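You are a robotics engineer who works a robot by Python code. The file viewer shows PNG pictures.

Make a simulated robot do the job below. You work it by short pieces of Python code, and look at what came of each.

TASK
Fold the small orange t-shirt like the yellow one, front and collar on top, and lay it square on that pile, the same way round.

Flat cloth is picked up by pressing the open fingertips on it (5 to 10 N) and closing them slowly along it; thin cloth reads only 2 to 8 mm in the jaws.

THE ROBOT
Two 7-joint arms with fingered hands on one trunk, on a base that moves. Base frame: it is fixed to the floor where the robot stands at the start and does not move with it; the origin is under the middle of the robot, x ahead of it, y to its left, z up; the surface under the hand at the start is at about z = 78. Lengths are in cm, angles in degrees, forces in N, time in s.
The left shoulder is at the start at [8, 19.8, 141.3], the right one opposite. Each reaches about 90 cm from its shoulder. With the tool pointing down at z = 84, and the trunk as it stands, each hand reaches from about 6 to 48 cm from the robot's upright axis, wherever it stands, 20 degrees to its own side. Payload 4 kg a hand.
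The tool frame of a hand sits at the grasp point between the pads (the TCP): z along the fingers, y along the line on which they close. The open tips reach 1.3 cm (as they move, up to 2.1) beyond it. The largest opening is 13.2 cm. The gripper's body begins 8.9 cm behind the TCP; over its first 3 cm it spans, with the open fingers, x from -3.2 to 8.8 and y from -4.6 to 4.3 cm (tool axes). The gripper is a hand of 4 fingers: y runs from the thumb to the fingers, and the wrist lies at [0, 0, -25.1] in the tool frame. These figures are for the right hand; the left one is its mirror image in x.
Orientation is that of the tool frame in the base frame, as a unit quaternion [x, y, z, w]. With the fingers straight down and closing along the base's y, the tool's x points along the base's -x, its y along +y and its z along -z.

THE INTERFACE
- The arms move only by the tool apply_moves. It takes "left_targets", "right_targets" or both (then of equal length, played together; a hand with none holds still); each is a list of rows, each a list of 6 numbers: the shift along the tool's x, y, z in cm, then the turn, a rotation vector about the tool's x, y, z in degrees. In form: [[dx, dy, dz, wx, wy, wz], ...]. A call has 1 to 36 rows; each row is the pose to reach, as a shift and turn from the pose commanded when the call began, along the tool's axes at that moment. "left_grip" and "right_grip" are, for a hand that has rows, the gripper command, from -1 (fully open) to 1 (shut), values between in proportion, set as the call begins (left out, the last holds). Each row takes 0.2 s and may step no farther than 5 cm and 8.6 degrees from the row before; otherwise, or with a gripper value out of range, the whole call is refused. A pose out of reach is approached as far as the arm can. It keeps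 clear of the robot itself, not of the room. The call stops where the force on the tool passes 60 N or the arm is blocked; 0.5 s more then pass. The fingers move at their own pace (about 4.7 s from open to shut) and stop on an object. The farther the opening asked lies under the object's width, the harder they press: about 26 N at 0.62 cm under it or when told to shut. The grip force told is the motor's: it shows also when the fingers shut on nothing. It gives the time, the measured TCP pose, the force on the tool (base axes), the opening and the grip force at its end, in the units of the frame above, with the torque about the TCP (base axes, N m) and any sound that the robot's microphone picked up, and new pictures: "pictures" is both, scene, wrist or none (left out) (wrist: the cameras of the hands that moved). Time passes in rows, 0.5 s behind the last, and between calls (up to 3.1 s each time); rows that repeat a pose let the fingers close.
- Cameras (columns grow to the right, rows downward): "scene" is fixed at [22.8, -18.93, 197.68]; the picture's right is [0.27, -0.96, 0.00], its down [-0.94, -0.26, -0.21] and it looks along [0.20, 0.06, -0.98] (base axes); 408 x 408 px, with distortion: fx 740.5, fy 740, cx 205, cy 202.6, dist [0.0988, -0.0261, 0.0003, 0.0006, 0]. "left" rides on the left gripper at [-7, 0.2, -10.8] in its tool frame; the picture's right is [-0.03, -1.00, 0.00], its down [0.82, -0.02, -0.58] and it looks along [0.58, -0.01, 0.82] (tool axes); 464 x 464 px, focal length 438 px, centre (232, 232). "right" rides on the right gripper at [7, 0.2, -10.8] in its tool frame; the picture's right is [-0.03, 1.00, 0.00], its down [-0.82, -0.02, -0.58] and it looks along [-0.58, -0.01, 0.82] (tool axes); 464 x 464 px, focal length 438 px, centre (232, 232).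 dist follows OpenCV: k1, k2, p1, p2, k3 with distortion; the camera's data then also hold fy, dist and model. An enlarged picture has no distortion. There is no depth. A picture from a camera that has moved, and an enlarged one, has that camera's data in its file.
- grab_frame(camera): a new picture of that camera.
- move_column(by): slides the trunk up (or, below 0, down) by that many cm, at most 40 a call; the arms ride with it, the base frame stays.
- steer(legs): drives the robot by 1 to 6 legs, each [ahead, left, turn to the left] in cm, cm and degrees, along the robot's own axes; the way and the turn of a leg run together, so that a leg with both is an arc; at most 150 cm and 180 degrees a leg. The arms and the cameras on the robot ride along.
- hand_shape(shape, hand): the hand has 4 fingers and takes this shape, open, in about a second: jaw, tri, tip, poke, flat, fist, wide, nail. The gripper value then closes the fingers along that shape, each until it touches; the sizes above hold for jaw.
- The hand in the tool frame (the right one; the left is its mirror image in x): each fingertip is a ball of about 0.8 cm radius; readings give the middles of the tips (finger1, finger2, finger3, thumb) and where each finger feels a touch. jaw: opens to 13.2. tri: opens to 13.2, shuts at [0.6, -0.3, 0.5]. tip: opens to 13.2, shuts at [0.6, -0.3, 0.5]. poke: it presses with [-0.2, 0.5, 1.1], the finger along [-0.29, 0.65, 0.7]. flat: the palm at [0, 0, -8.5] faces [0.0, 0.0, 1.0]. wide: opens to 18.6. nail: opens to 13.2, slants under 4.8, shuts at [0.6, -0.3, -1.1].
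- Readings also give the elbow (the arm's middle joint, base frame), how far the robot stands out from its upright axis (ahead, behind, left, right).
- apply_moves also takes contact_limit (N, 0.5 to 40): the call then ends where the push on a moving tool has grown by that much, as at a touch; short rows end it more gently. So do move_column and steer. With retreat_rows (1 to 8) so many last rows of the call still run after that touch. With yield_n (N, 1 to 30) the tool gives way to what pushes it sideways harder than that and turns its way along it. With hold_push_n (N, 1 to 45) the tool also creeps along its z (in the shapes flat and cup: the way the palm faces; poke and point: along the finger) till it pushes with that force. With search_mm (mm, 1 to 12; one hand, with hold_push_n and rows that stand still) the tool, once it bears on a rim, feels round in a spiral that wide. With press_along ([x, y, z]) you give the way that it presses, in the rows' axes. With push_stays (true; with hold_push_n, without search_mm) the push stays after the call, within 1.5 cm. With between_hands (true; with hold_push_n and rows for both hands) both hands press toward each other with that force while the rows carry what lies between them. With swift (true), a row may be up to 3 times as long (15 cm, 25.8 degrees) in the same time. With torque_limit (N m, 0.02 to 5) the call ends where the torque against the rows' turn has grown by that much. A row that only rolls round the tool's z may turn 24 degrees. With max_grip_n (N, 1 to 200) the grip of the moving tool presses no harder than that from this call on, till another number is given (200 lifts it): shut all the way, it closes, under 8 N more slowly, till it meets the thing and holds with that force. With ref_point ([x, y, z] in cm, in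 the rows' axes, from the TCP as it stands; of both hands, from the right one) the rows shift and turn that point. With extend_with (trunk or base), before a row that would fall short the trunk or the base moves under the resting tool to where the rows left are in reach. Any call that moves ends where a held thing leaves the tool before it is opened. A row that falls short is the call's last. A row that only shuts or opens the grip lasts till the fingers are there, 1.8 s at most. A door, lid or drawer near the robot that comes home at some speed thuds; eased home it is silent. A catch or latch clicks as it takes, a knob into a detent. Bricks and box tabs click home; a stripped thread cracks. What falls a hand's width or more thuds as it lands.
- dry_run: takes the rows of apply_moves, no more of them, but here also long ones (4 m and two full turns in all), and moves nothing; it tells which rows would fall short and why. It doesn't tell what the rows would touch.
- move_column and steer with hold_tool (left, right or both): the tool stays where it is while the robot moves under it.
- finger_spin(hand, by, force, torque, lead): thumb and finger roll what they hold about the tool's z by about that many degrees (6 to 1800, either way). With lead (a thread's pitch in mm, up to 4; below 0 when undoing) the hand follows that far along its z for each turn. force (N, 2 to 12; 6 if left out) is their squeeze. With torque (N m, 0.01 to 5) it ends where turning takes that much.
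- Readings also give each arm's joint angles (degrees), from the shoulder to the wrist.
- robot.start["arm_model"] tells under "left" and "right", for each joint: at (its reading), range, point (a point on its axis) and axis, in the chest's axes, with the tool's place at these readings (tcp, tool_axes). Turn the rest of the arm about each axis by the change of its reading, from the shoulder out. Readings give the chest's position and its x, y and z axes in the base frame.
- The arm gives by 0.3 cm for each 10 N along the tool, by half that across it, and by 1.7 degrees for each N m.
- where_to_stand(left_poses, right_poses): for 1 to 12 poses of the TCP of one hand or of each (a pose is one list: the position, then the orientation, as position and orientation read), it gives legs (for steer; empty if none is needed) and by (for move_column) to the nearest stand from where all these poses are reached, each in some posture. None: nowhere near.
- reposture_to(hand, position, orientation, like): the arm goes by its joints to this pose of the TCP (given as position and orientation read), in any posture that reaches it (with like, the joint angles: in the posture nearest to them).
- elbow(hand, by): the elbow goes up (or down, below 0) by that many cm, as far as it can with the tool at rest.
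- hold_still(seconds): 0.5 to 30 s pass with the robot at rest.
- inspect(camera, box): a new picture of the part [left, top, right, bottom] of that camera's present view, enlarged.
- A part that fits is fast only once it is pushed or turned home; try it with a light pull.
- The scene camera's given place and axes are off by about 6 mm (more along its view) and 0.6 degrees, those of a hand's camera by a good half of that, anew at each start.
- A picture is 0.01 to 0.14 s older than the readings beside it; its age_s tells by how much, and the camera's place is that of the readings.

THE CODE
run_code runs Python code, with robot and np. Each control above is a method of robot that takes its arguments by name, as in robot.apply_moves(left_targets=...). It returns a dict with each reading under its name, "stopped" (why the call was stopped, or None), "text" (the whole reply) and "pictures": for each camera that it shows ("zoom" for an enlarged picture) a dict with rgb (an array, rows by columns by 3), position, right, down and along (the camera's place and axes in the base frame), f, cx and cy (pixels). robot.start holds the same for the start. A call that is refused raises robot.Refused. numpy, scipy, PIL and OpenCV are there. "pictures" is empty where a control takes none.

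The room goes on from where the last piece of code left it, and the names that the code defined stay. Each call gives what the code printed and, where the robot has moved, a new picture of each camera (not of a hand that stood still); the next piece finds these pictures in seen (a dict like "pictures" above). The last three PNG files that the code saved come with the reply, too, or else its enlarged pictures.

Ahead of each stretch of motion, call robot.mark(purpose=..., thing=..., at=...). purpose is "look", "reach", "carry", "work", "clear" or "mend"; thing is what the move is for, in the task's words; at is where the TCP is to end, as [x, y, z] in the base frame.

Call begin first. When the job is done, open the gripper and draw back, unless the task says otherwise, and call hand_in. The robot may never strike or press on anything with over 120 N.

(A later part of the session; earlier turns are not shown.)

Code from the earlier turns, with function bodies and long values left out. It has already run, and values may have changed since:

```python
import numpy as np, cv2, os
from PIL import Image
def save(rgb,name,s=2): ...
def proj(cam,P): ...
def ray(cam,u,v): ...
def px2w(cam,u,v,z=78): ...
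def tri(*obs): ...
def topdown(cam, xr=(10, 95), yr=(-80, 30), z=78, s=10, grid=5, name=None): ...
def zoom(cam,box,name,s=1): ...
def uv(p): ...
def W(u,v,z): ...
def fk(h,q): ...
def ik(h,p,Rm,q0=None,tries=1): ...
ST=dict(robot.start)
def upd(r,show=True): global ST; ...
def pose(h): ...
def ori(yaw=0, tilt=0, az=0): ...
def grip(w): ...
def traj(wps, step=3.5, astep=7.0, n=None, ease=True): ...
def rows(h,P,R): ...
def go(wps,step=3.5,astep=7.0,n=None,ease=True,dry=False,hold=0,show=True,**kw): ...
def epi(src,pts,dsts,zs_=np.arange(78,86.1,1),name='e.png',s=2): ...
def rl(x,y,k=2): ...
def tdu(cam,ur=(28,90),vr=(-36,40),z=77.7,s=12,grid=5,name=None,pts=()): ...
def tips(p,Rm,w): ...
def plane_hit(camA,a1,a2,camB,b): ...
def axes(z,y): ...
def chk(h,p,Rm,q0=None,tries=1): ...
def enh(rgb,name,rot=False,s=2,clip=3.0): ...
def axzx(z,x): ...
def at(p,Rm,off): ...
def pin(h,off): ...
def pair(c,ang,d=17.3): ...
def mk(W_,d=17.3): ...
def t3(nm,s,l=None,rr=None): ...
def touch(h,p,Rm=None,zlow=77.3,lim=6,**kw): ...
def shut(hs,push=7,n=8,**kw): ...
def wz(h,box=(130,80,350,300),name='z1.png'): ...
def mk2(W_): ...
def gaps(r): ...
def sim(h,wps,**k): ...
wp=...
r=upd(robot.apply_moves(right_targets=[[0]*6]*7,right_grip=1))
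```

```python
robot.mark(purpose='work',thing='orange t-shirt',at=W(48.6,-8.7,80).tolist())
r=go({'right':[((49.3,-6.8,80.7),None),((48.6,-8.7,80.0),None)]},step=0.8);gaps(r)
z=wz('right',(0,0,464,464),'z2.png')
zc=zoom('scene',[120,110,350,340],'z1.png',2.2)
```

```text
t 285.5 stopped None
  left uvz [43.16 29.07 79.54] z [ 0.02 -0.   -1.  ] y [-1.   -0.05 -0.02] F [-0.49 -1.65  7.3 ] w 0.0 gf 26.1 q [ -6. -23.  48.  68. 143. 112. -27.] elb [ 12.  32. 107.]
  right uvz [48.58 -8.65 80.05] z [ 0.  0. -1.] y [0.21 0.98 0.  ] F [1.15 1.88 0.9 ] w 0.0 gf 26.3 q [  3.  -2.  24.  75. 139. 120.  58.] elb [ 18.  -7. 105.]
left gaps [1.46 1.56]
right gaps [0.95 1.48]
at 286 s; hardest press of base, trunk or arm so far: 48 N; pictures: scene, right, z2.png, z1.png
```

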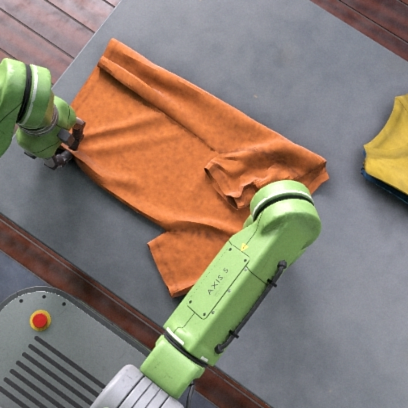

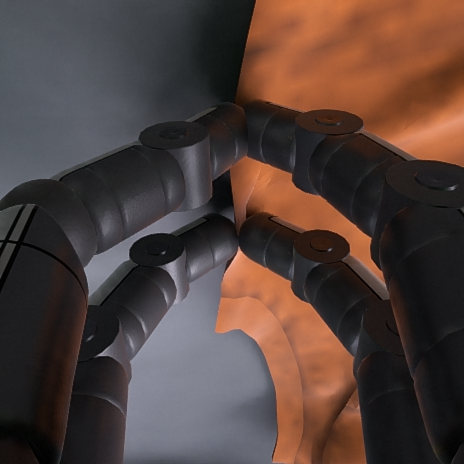

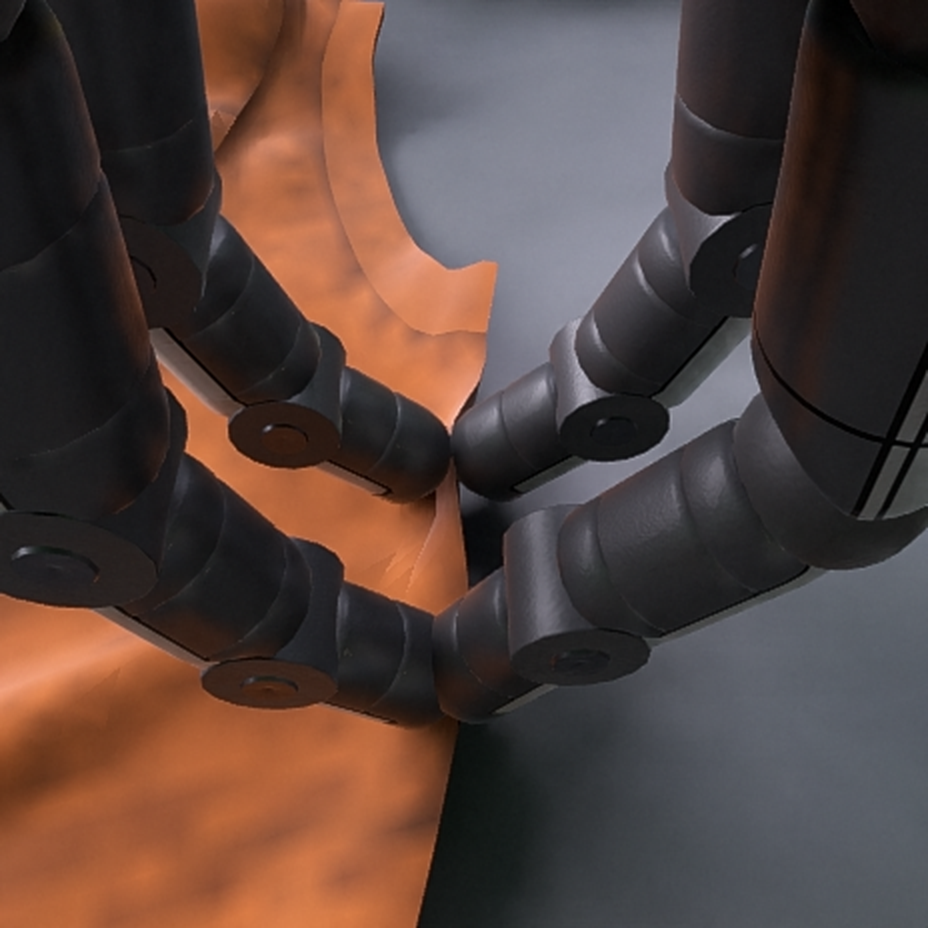

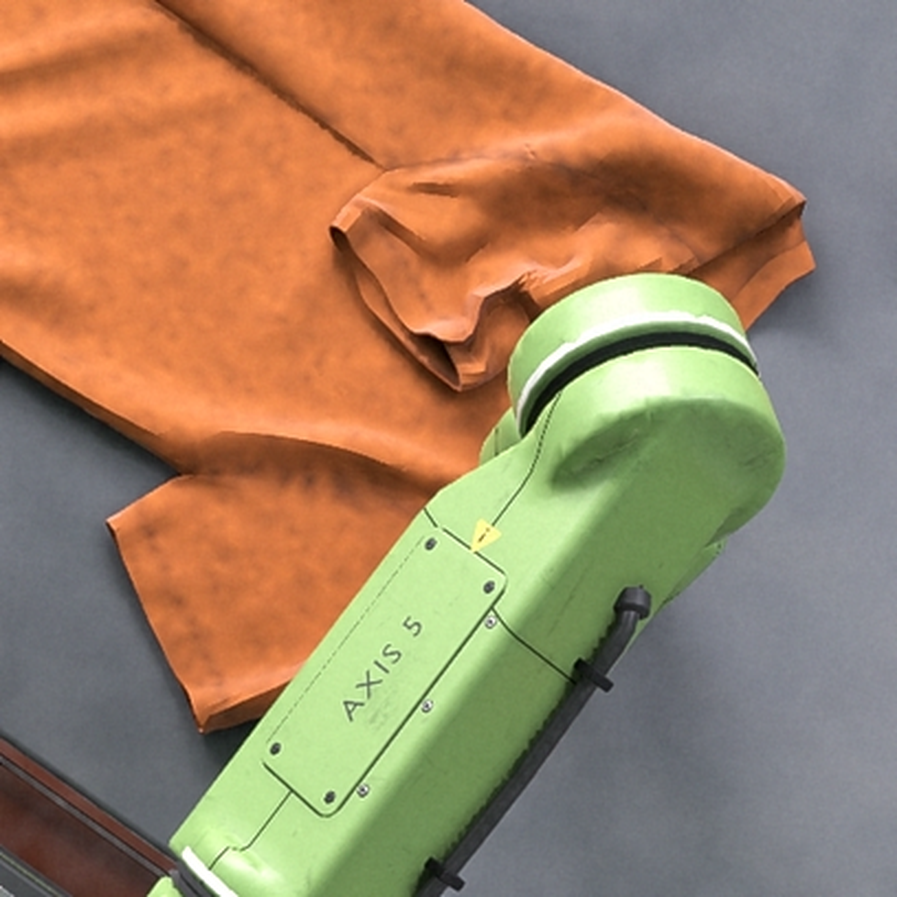

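```python
a=uv(px2w(zc,108/2.2,520/2.2,78.4));b=uv(px2w(zc,200/2.2,732/2.2,78.4));print(a,b,np.degrees(np.arctan2(*(a-b)[1::-1])))
robot.mark(purpose='clear',thing='orange t-shirt',at=W(48,-8,85).tolist())
r=go({'right':[((48.6,-8.7,80.1),None)]},n=1,hold=3,right_grip=grip(2.5),show=False)
robot.mark(purpose='reach',thing='orange t-shirt',at=W(36.3,2.6,79.5).tolist())
wp={'right':[((48,-8.5,84),None),((42,-3,86),ori(30,0,0)),((36.3,2.5,84),ori(64,0,0))]}
sim('right',wp['right'])
r=go(wp,dry=True)
if 'every row' in r['text']:
    r=go(wp,right_grip=grip(4.6))
    Rb=robot.grab_frame(camera='right')['pictures']['right']
    zc=zoom('scene',[20,10,380,370],'z1.png',2.2);os.remove('z1.png')
    tdu(zc,(26,84),(-18,38),z=78.4,s=17,grid=2,name='t1.png')
    tdu(Rb,(28,48),(-6,14),z=78.3,s=45,grid=1,name='t2.png',pts=tips((36.3,2.5,79),ori(64),4.6))
```

```text
[38.01  7.97 78.4 ] [33.   -0.24 78.4 ] 58.60875876590531
right [48.  -8.5 84. ] maxerr 0.0 end 0.0 q [  3.  -5.  30.  79. 133. 130.  52.] elbow [ 17.  -7. 106.] wrist [ 48.  -9. 109.]
right [42. -3. 86.] maxerr 0.0 end 0.0 q [ -6. -20.  41.  86. 129. 136.  15.] elbow [ 12.  -6. 106.] wrist [ 42.  -3. 111.]
right [36.3  2.5 84. ] maxerr 0.0 end 0.0 q [-18. -29.  41.  91. 133. 130.  -2.] elbow [  7.  -7. 106.] wrist [ 36.   2. 109.]
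14 rows: every row is in reach
right fingertips at the last pose, as now bent (base frame): [[32.4, -9.3, 83.5], [34.9, -6.7, 83.5], [37.9, -9.7, 83.5], [35.3, -12.2, 83.5]]
t 291.7 stopped None
  left uvz [43.12 29.07 79.54] z [ 0.02 -0.   -1.  ] y [-1.   -0.05 -0.02] F [-0.36 -2.03  6.9 ] w 0.0 gf 26.2 q [ -6. -23.  48.  68. 143. 112. -27.] elb [ 12.  32. 107.]
  right uvz [36.27  2.48 84.06] z [-0.  0. -1.] y [-0.9   0.44  0.  ] F [0.28 0.41 1.2 ] w 4.55 gf 0.1 q [-18. -29.  41.  92. 133. 131.  -3.] elb [  7.  -7. 106.]
at 292 s; hardest press of base, trunk or arm so far: 48 N; pictures: scene, right, t1.png, t2.png
```

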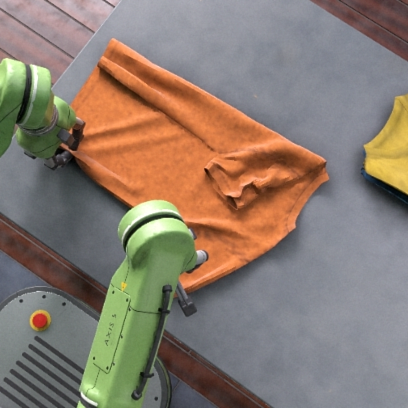

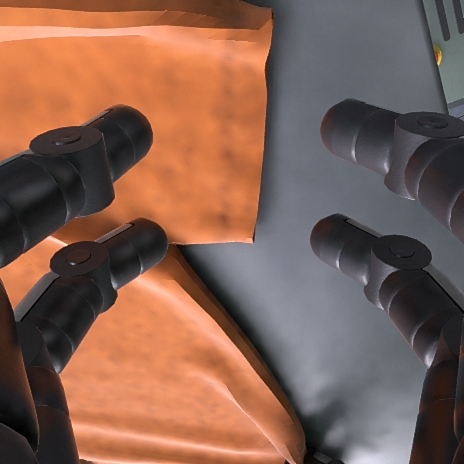

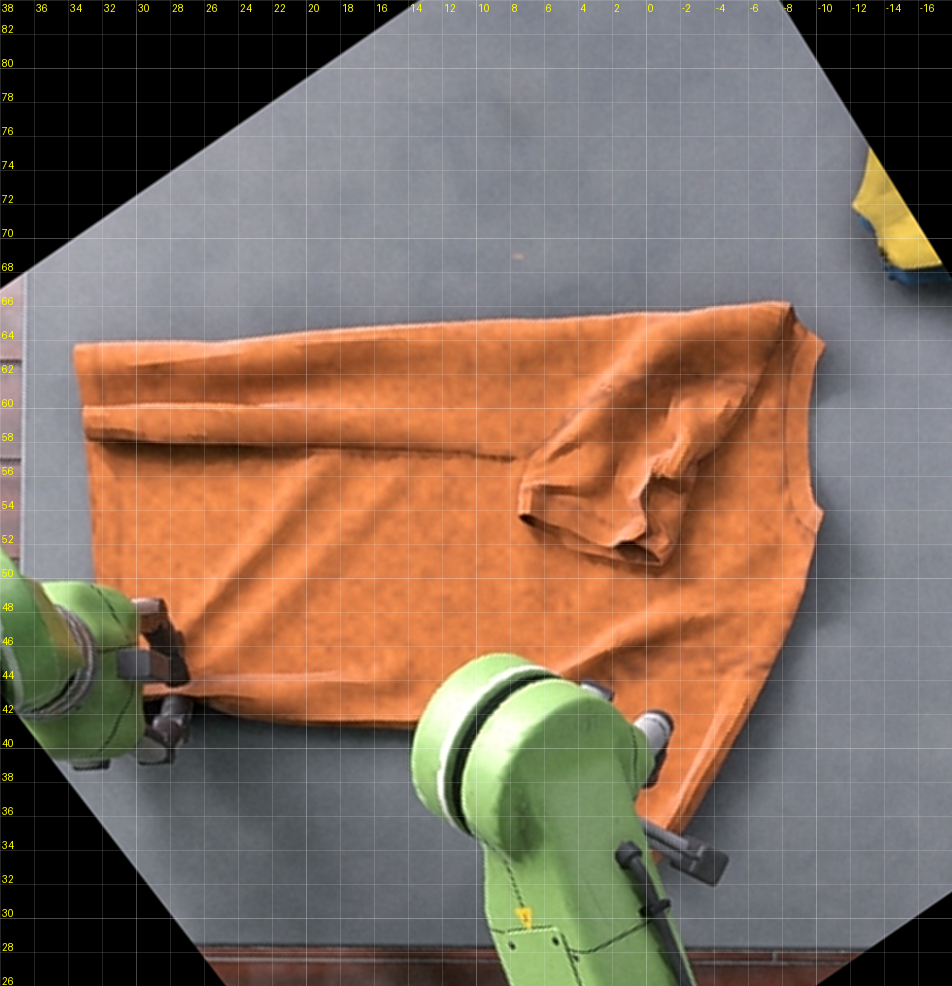

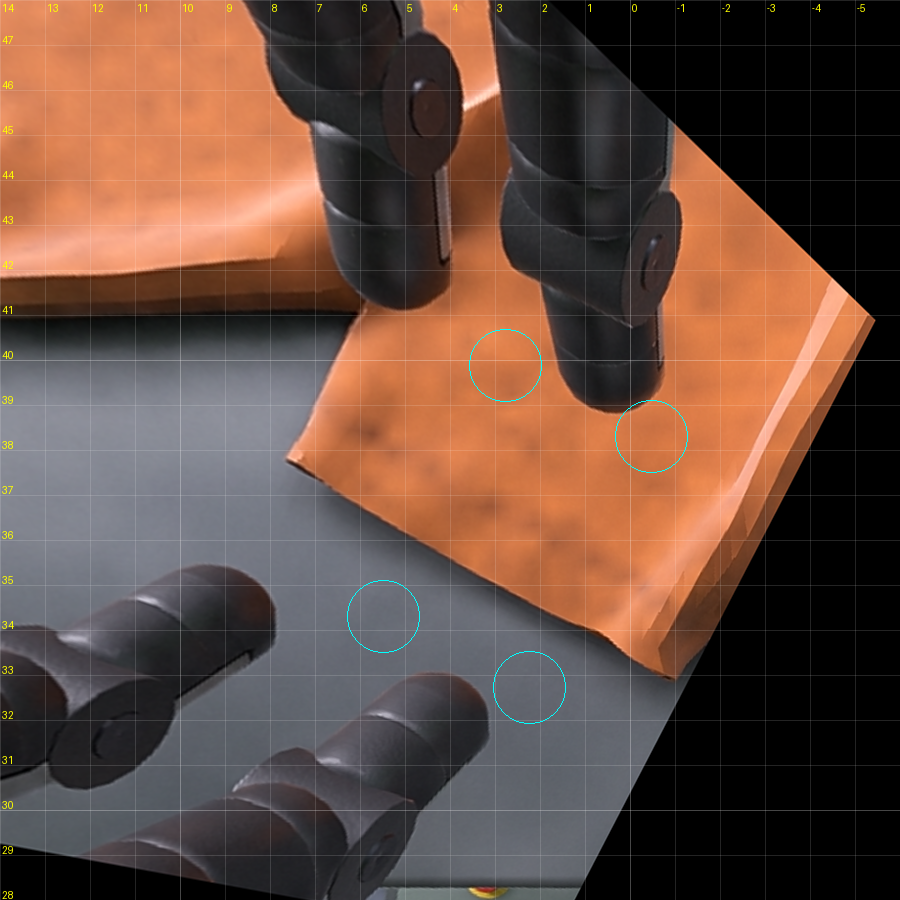

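```python
def shut2(h,ydir,w=4.6,push=7,frac=0.85):
    n=int(round(w/13.2*4.7/0.2));d=ydir*w/2*frac
    rws=[[0,d*min(1,(i+1)/n),0,0,0,0] for i in range(n+2)]
    r=upd(robot.apply_moves(**{h+'_targets':rws,h+'_grip':1},hold_push_n=push));gaps(r);return r
r=go({'right':[((35.9,2.1,81),ori(61,1,-29))]},step=2,show=False)
r=touch('right',(35.9,2.1),show=False)
r=shut2('right',-1,frac=0.6)
z=wz('right',(90,60,390,360),'z2.png')
```

```text
STOP stopped in row 5 (right hand): the force on the tool changed by as much as was asked; the commanded pose now lies on the row's line, as far along as the tool got
t 300.3 stopped None
  left uvz [43.17 29.07 79.58] z [ 0.02 -0.   -1.  ] y [-1.   -0.05 -0.02] F [ 0.49 -1.42  0.6 ] w 0.0 gf 26.0 q [ -6. -23.  48.  68. 144. 112. -27.] elb [ 12.  32. 107.]
  right uvz [37.24  1.47 79.62] z [ 0.02 -0.   -1.  ] y [-0.87  0.49 -0.02] F [-0.96  0.94  8.2 ] w 0.0 gf 17.7 q [-16. -25.  33.  90. 140. 118.   6.] elb [  7.  -7. 105.]
left gaps [1.37 1.56]
right gaps [1.91 1.72]
at 301 s; hardest press of base, trunk or arm so far: 48 N; pictures: scene, right, z2.png
```

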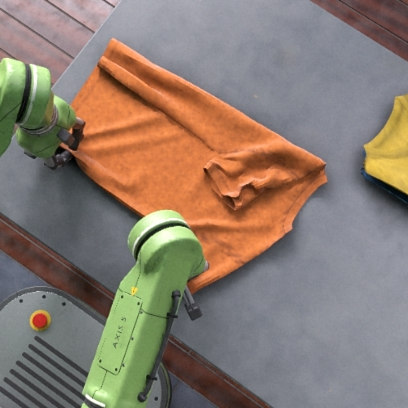

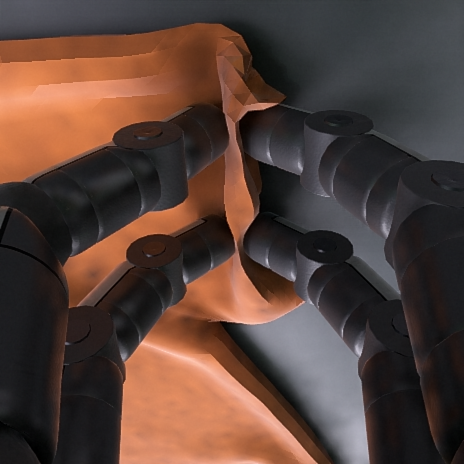

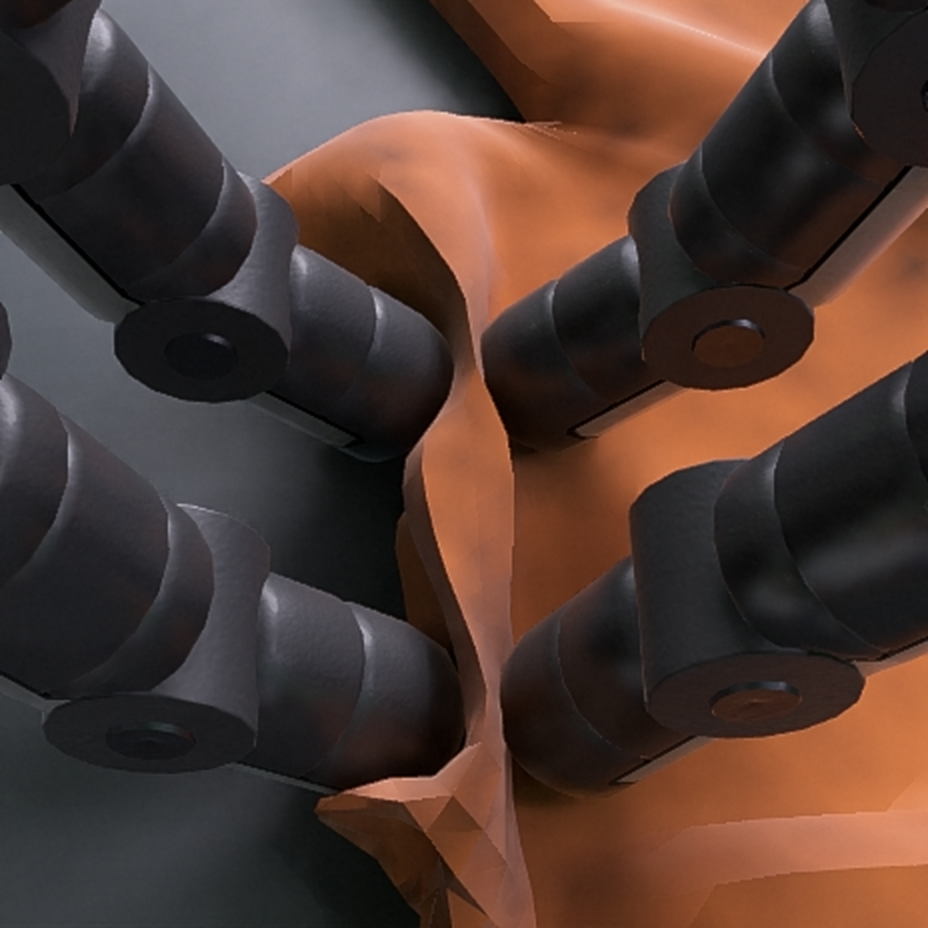

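```python
print(ST.keys())
zc=zoom('scene',[20,10,380,370],'z1.png',2.2); tdu(zc,(26,84),(-18,38),z=78.4,s=17,grid=2,name='t1.png')
```

```text
dict_keys(['stopped', 'text', 't', 'left_position', 'left_orientation', 'left_ft_force', 'left_moment', 'left_gripper_width', 'left_finger_force', 'left_shape', 'left_fingertips', 'left_joint angles', 'left_elbow', 'right_position', 'right_orientation', 'right_ft_force', 'right_moment', 'right_gripper_width', 'right_finger_force', 'right_shape', 'right_fingertips', 'right_joint angles', 'right_elbow', 'trunk travel left (down, up)', 'robot x, y, heading', 'stands out', 'chest position', 'chest axes', 'pictures', 'arm_model', "left joints allow a turn about the tool's z of", "right joints allow a turn about the tool's z of", 'stopped in row 7 (right hand)', 'left_mean force', 'right_mean force', 'stopped in row 8 (right hand)', 'stopped in row 6 (left hand)', 'right_touch', 'stopped in row 5 (left hand)', 'the right upper arm leant on something, up to 49 N', 'hardest press of base, trunk or arm so far', 'stops so far', 'stopped in row 6 (right hand)', 'the right upper arm leant on something, up to 57 N', 'the right upper arm leant on something, up to 8 N', 'stopped in row 5 (right hand)', 'left_touch'])
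at 304 s; hardest press of base, trunk or arm so far: 48 N; pictures: z1.png, t1.png
```

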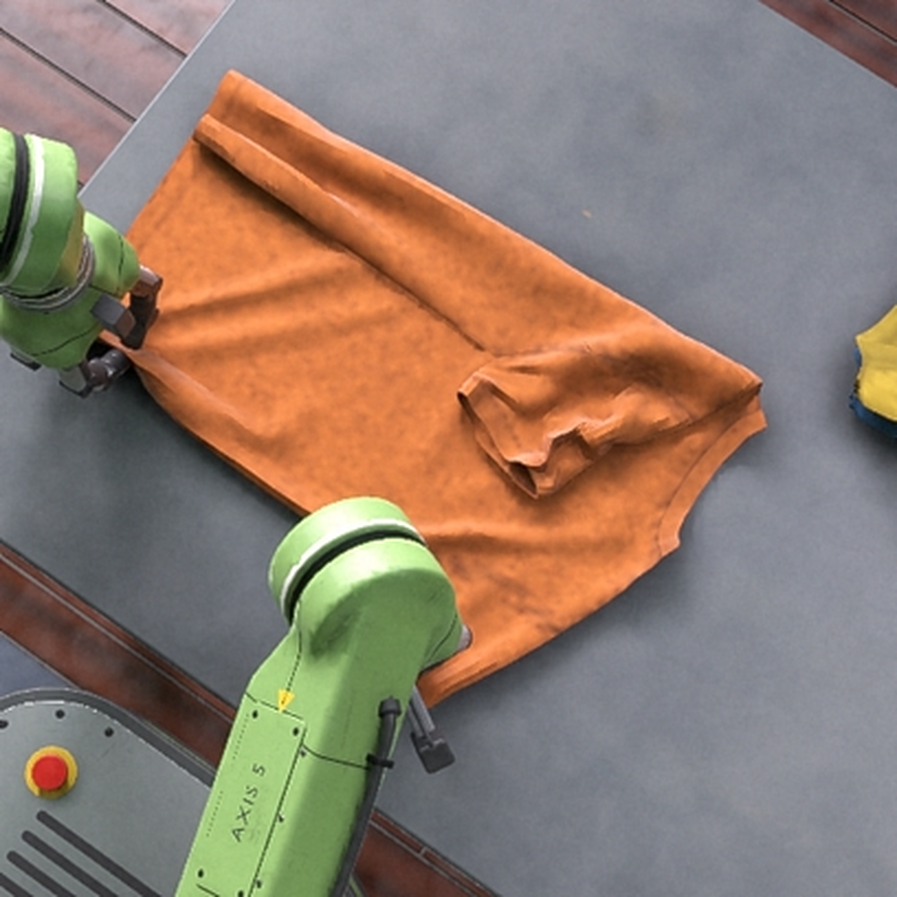

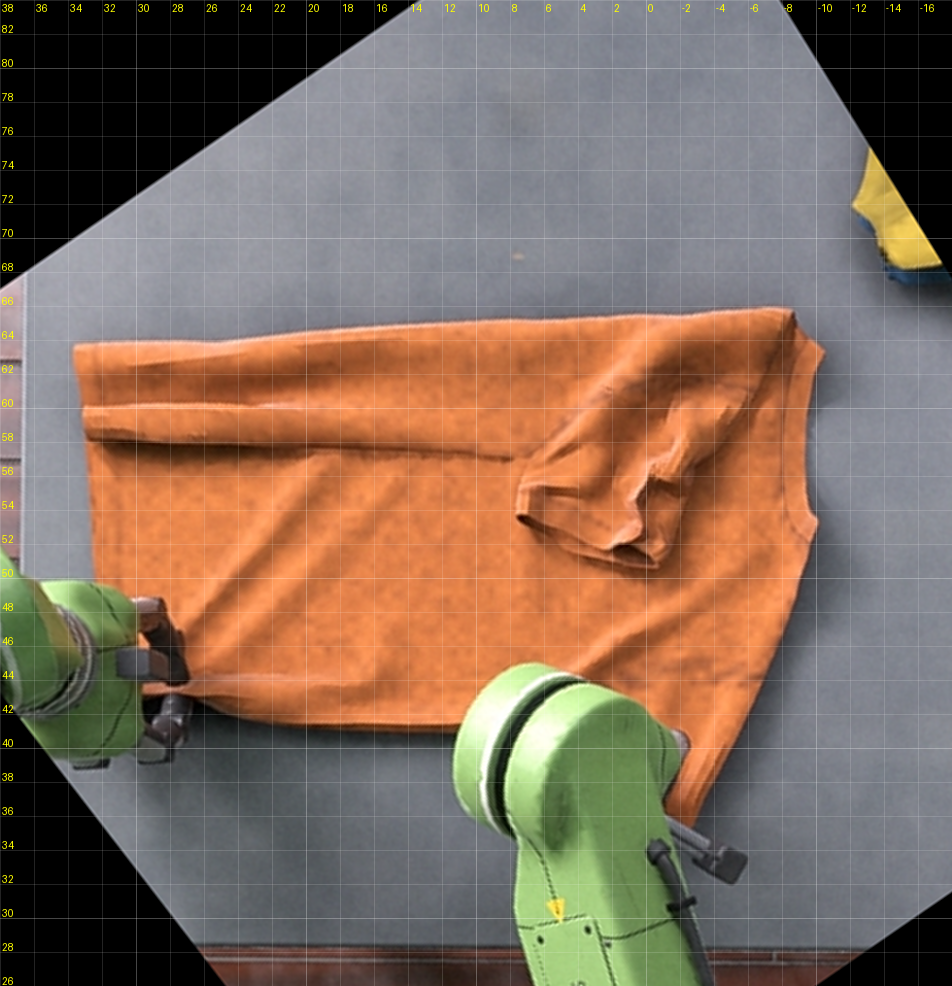

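```python
pl=uv(pose('left')[0]);pr=uv(pose('right')[0]);print(pl,pr)
def arc(p0,p1,apex,th):
    p0=np.array(p0,float);p1=np.array(p1,float)
    s=(1-np.cos(th))/2
    p=p0+(p1-p0)*s
    p[2]+=np.sin(th)*(apex-(p0[2]+p1[2])/2)
    return tuple(p)
ths=np.radians([22,45,68,90,112,135,158,180])
wl=[(arc(pl,(50.0,29.4,80.9),83.6,t),ori(93-3*t/np.pi,20*t/np.pi,180)) for t in ths]
wr=[(arc(pr,(59.6,2.9,82.3),89.8,t),ori(61+59*t/np.pi,3*t/np.pi,180)) for t in ths]
for a,b in zip(wl,wr): print(np.round(a[0],1),np.round(b[0],1))
r=go({'left':wl,'right':wr},step=1.6,dry=True)
```

```text
[43.17 29.07 79.58] [37.24  1.47 79.62]
[43.4 29.1 80.9] [38.1  1.5 83. ]
[44.2 29.1 82.1] [40.5  1.7 86.3]
[45.3 29.2 83.1] [44.2  1.9 88.7]
[46.6 29.2 83.6] [48.4  2.2 89.8]
[47.9 29.3 83.6] [52.6  2.5 89.7]
[49.  29.4 83.1] [56.3  2.7 88.2]
[49.8 29.4 82.1] [58.8  2.8 85.5]
[50.  29.4 80.9] [59.6  2.9 82.3]
23 rows: every row is in reach
left fingertips at the last pose, as now bent (base frame): [[56.7, 13.5, 80.4], [55.7, 10.0, 80.4], [57.1, 9.5, 79.9], [58.0, 13.0, 80.1]]
right fingertips at the last pose, as now bent (base frame): [[56.8, -18.6, 81.1], [56.1, -15.1, 81.2], [57.5, -14.9, 81.2], [58.3, -18.5, 81.1]]
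at 307 s; hardest press of base, trunk or arm so far: 48 N; pictures: scene
```

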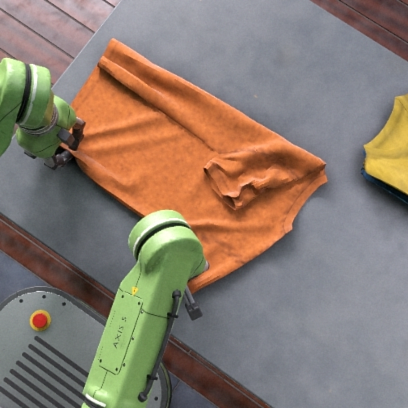

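```python
print(ST['right_joint angles'],ST['left_joint angles'])
robot.mark(purpose='work',thing='orange t-shirt',at=W(*wr[-1][0]).tolist())
r=go({'left':wl[:5],'right':wr[:5]},step=1.6)
gaps(r)
zc=zoom('scene',[20,10,380,370],'z1.png',2.2); tdu(zc,(26,84),(-18,38),z=78.4,s=17,grid=2,name='t1.png')
```

```text
[-16.4, -25.2, 32.7, 89.6, 139.6, 118.2, 5.6] [-6.2, -23.1, 47.6, 68.4, 143.5, 111.9, -27.4]
t 310.9 stopped None
  left uvz [47.83 29.31 83.56] z [-0.21  0.   -0.98] y [-0.98 -0.03  0.21] F [-2.17 -0.75 -1.2 ] w 0.0 gf 26.0 q [ -5.  -3.  50.  45. 132. 132. -42.] elb [ 22.  32. 110.]
  right uvz [52.65  2.46 89.14] z [-0.04 -0.01 -1.  ] y [-0.99 -0.13  0.04] F [ 0.22 -0.03  0.5 ] w 0.0 gf 25.8 q [-12.   2.  44.  58. 129. 136. -46.] elb [ 24.  -4. 110.]
left gaps [1.37 1.53]
right gaps [1.48 1.5 ]
at 311 s; hardest press of base, trunk or arm so far: 48 N; pictures: scene, right, left, z1.png, t1.png
```

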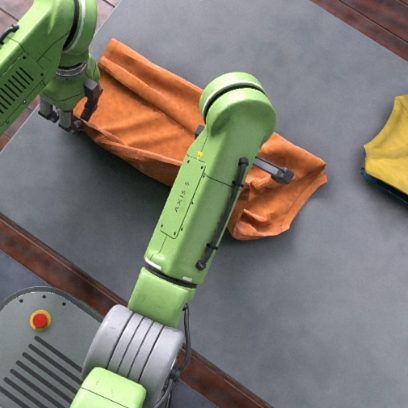

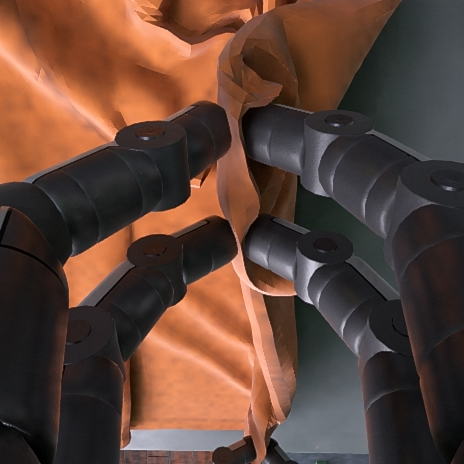

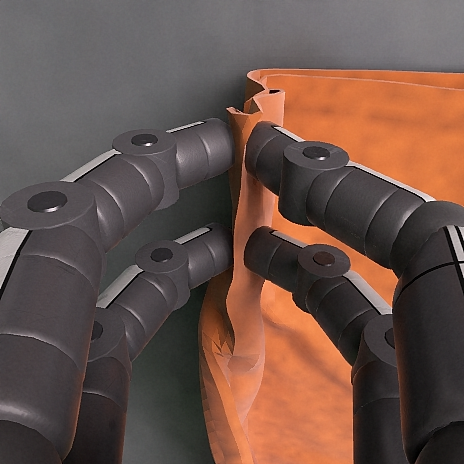

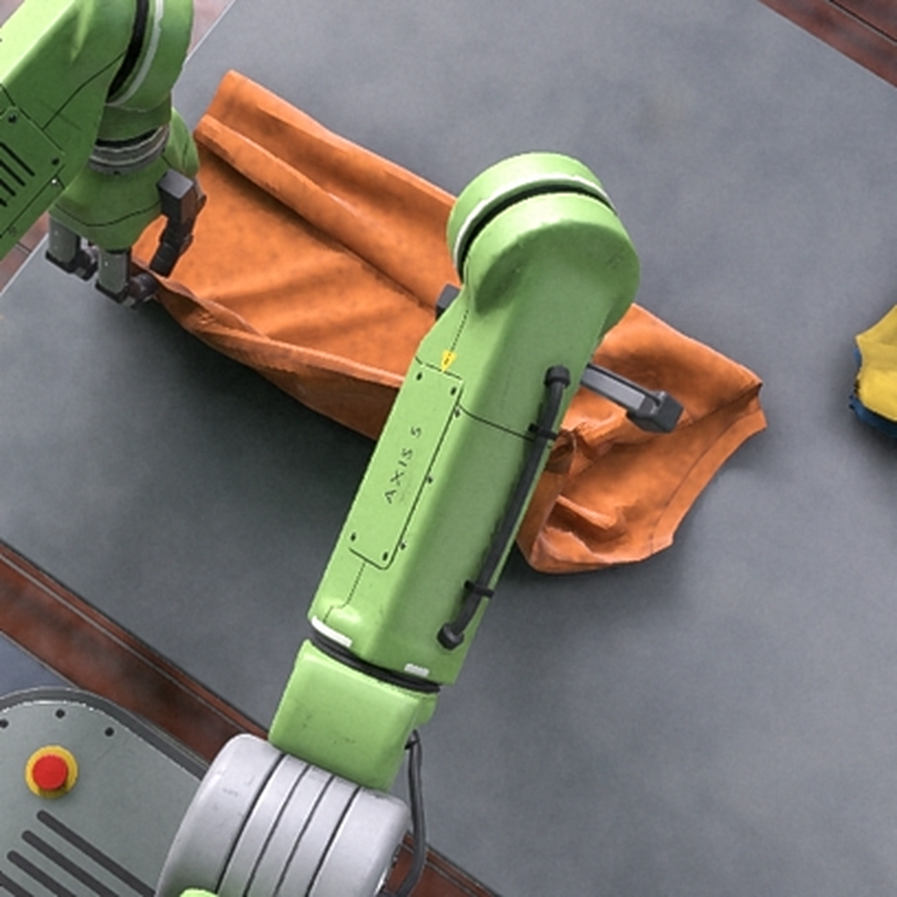

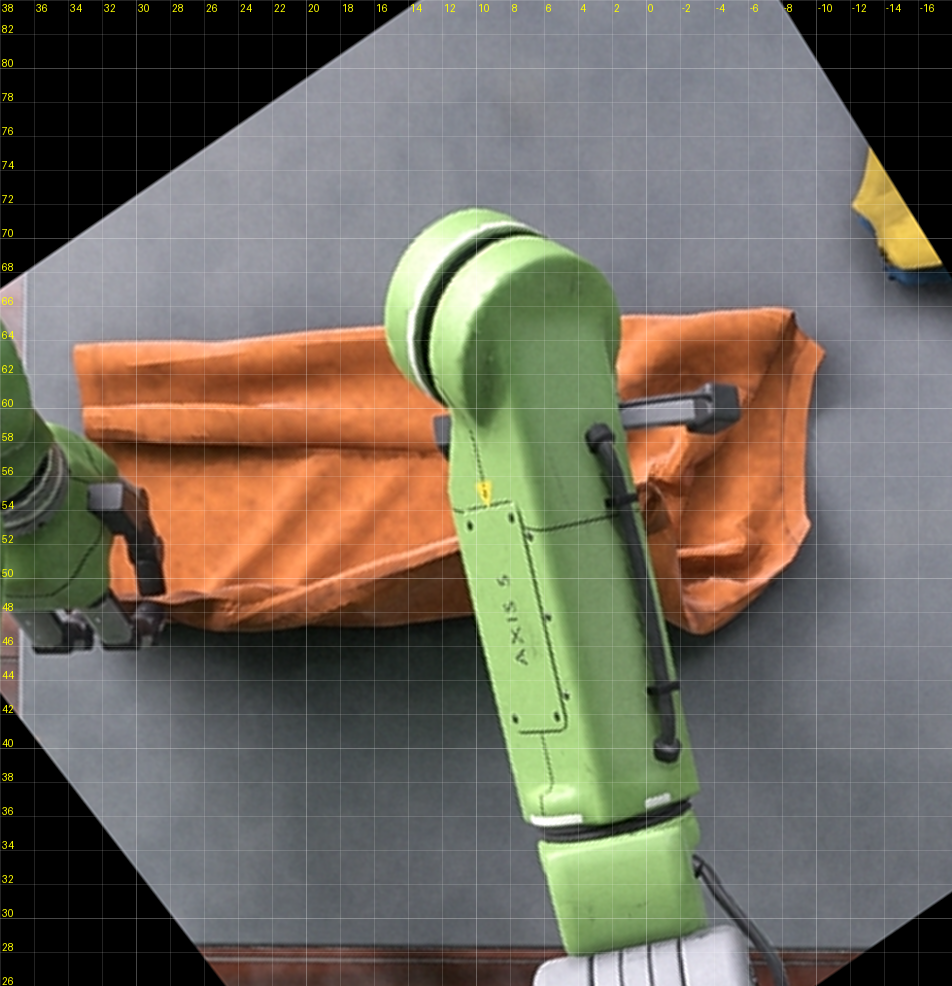

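```python
r=go({'left':wl[5:],'right':wr[5:]},step=1.6)
gaps(r)
zc=zoom('scene',[20,10,380,370],'z1.png',2.2); tdu(zc,(26,84),(-18,38),z=78.4,s=17,grid=2,name='t1.png')
```

```text
t 316.5 stopped None
  left uvz [50.04 29.37 80.84] z [-0.34 -0.   -0.94] y [-0.94  0.01  0.34] F [-0.69 -0.45 -1.4 ] w 0.0 gf 26.2 q [ -4.  17.  35.  30. 136. 128. -42.] elb [ 29.  31. 112.]
  right uvz [59.59  2.95 82.3 ] z [-0.06 -0.   -1.  ] y [-0.86 -0.5   0.05] F [-0.51  0.56  1.6 ] w 0.0 gf 26.1 q [-10.  27.  22.  38. 145. 110. -55.] elb [ 31.  -3. 113.]
left gaps [1.37 1.53]
right gaps [1.48 1.5 ]
at 317 s; hardest press of base, trunk or arm so far: 48 N; pictures: scene, right, left, z1.png, t1.png
```

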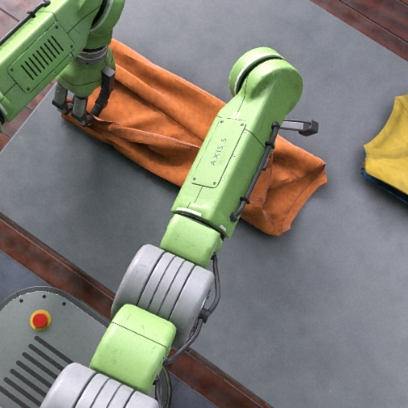

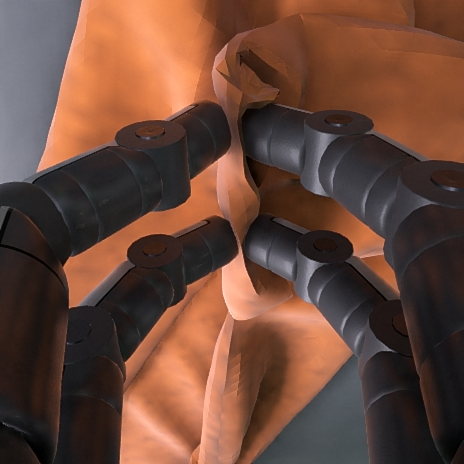

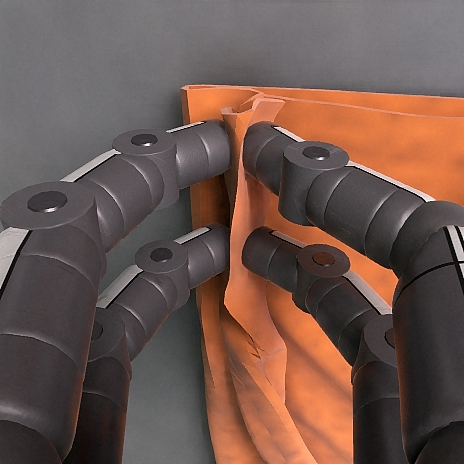

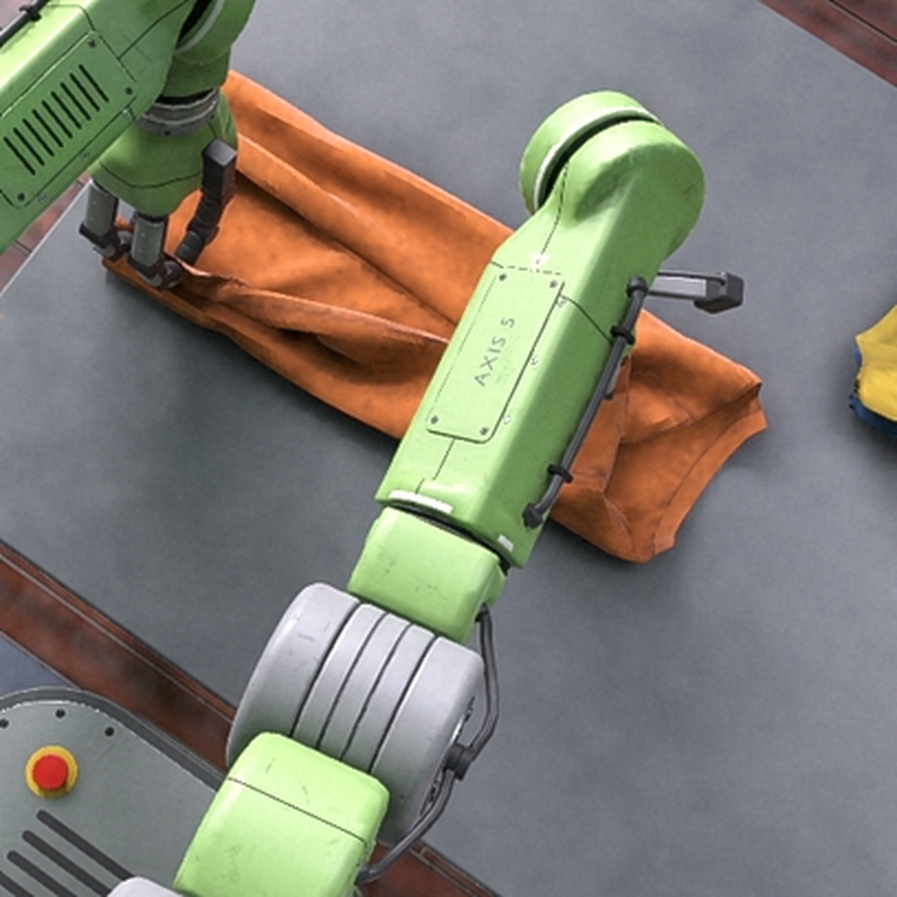

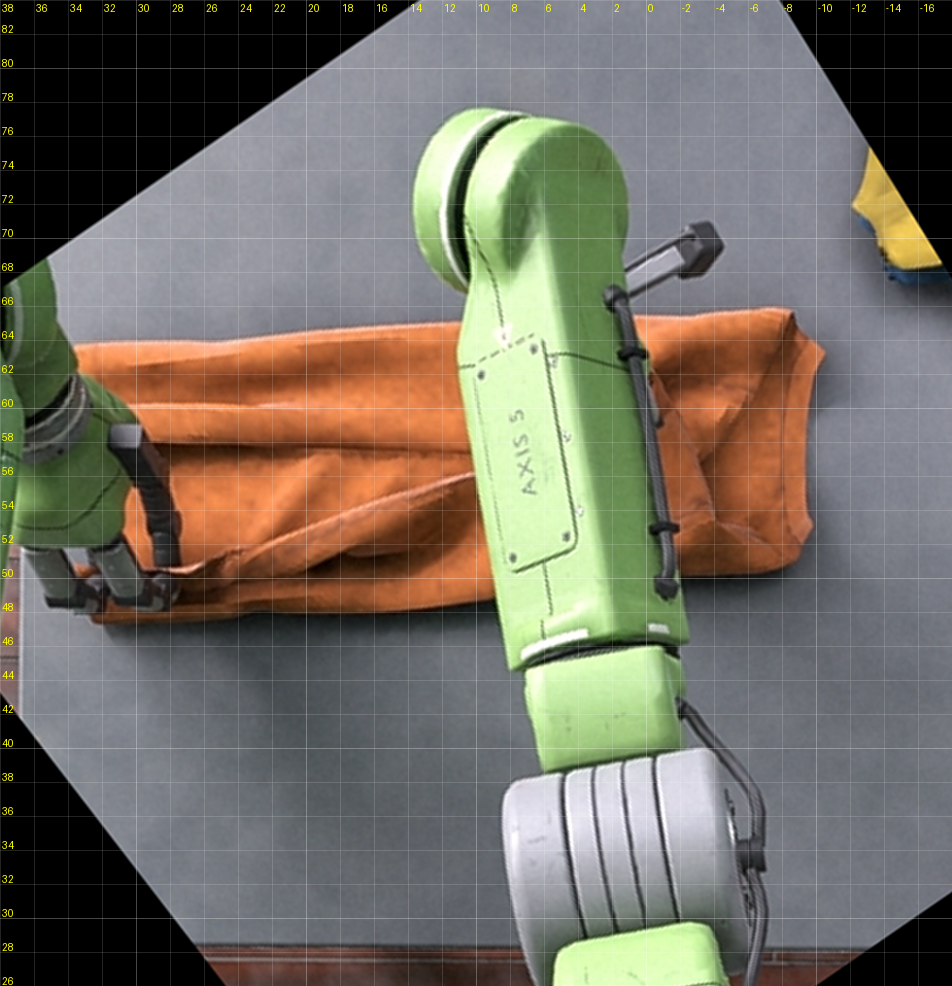

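```python
wz('left',(150,50,350,250),'z1.png'); wz('right',(130,10,370,250),'z2.png')
print(ST['robot x, y, heading'],ST['chest position'],ST['stands out'],ST['trunk travel left (down, up)'])
```

```text
[4.56, 12.27, -18.6] [5.08, 11.99, 135.95] [66.0, 28.0, 28.0, 28.0] [-76.9, 7.1]
at 321 s; hardest press of base, trunk or arm so far: 48 N; pictures: z1.png, z2.png
```

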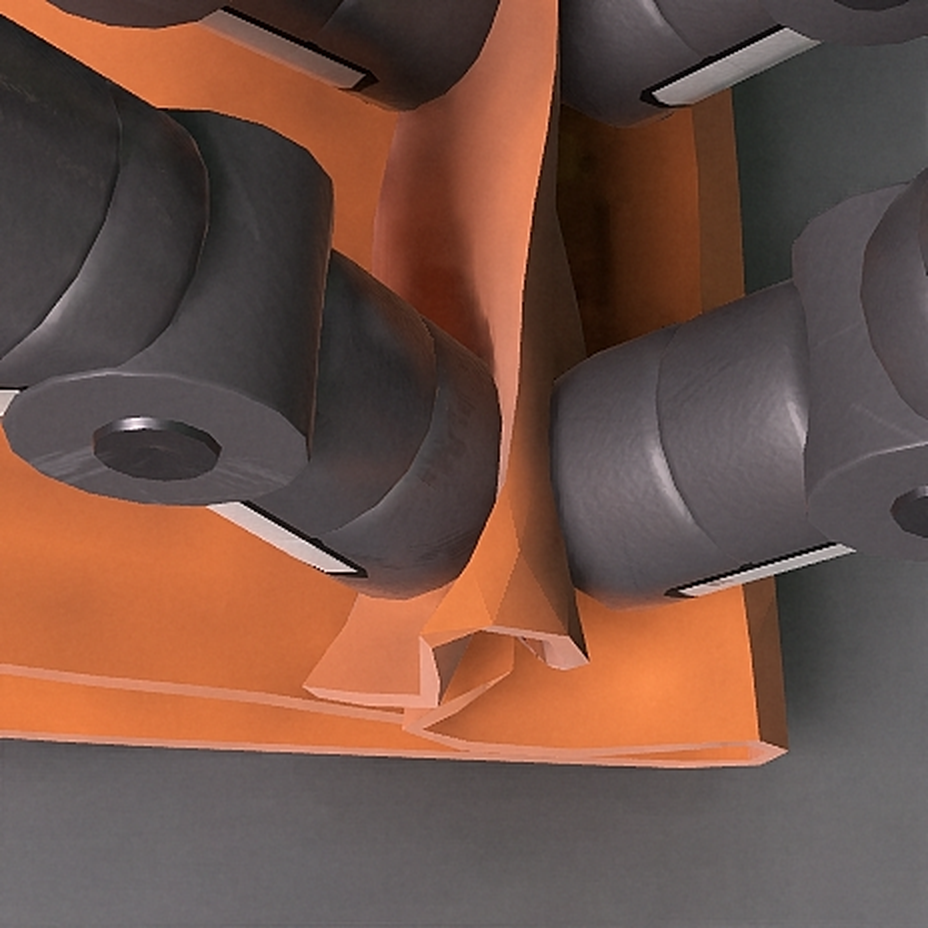

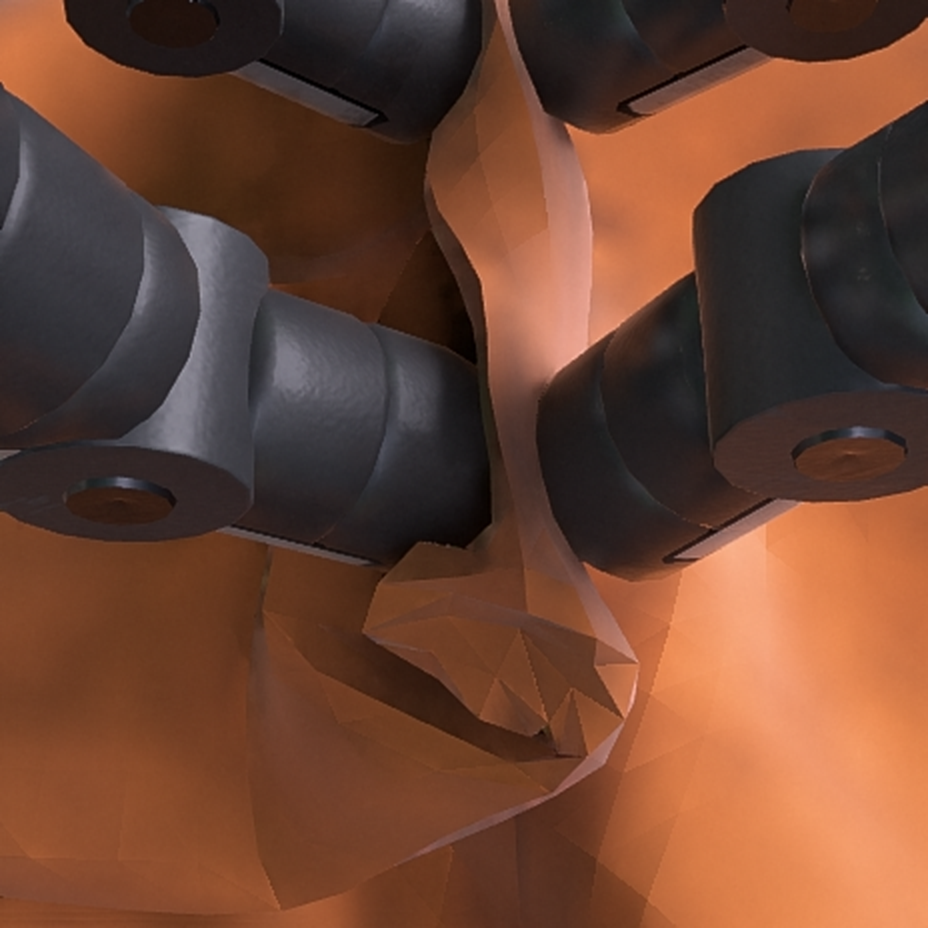

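```python
o1=(0,1.4,.5);o2=(0,2.2,.5)
wl=[at((49.0,29.4,80.4),ori(90,8,180),o1),at((49.4,29.4,79.95),ori(90,4,0),o2),at((53.6,29.4,79.85),ori(90,8,0),o2),at((55,29.4,82.5),ori(85,8,0),o2),((56,31,92),ori(60,0,0))]
wr=[at((58.7,2.45,81.7),ori(120,2,30),o1),at((59.0,2.6,81.3),ori(120,6,30),o2),at((61.8,4.2,81.1),ori(120,10,30),o2),at((62.3,4.5,84),ori(115,10,30),o2),((56,6,92),ori(85,3,30))]
for a,b in zip(wl,wr): print(np.round(a[0],1),np.round(b[0],1))
r=go({'left':wl,'right':wr},step=1.2,astep=4,dry=True)
```

```text
[50.5 29.4 80.7] [59.9  3.1 82.2]
[51.6 29.4 80.6] [60.8  3.7 82. ]
[55.7 29.4 80.7] [63.6  5.2 82. ]
[57.1 29.2 83.3] [64.2  5.4 84.9]
[56 31 92] [56  6 92]
25 rows: every row is in reach
left fingertips at the last pose, as now bent (base frame): [[64.0, 12.7, 91.4], [61.4, 10.2, 91.4], [62.4, 9.1, 91.5], [64.9, 11.6, 91.5]]
right fingertips at the last pose, as now bent (base frame): [[53.5, -14.0, 91.4], [54.8, -10.7, 91.4], [56.2, -11.3, 91.6], [54.8, -14.7, 91.5]]
at 324 s; hardest press of base, trunk or arm so far: 48 N; pictures: scene
```

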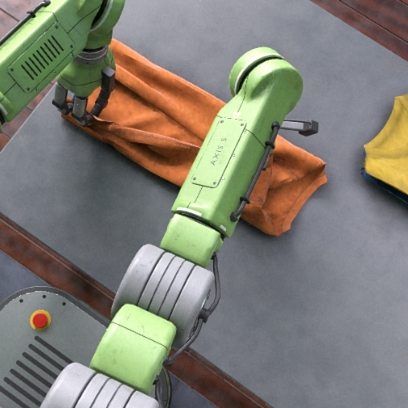

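```python
wr[-1]=((55,4,90),ori(90,3,30)); wr.append(((42,3,93),ori(45,0,0)))
wl[-1]=((57,31,88),ori(75,3,0)); wl.append(((57,33,93),ori(45,0,0)))
robot.mark(purpose='clear',thing='orange t-shirt',at=W(42,3,93).tolist())
r=go({'left':wl[:4],'right':wr[:4]},step=0.9,astep=3.5,left_grip=grip(2.8),right_grip=grip(2.8))
if not r['stopped']:
    r=go({'left':wl[4:],'right':wr[4:]},step=3,astep=7,left_grip=grip(4.0),right_grip=grip(4.0))
zc=zoom('scene',[20,10,380,370],'z1.png',2.2); tdu(zc,(26,84),(-18,38),z=78.4,s=17,grid=2,name='t1.png')
```

```text
t 328.7 stopped None
  left uvz [57.11 29.25 83.29] z [ 0.14  0.   -0.99] y [-0.99  0.09 -0.14] F [-0.62 -1.27 -1.4 ] w 2.66 gf 0.0 q [ -5.   2.  40.  54. 146. 106. -34.] elb [ 23.  32. 109.]
  right uvz [64.21  5.29 84.85] z [ 0.15  0.09 -0.98] y [-0.89 -0.42 -0.18] F [1.32 0.77 1.8 ] w 2.79 gf 0.0 q [-11.  25.  22.  46. 153. 100. -46.] elb [ 30.  -3. 112.]
t 331.7 stopped None
  left uvz [57.   32.96 92.96] z [ 0.  0. -1.] y [-0.71  0.71  0.  ] F [-0.74 -1.84 -1.5 ] w 3.87 gf 0.0 q [  0.   4.  58.  41. 133. 130. -92.] elb [ 26.  33. 115.]
  right uvz [41.99  3.1  93.03] z [ 0. -0. -1.] y [-0.71  0.71 -0.  ] F [ 0.4   0.98 -0.2 ] w 3.96 gf 0.0 q [-16. -23.  55.  84. 113. 156.  -5.] elb [ 14.  -5. 108.]
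at 332 s; hardest press of base, trunk or arm so far: 48 N; pictures: scene, right, left, z1.png, t1.png
```

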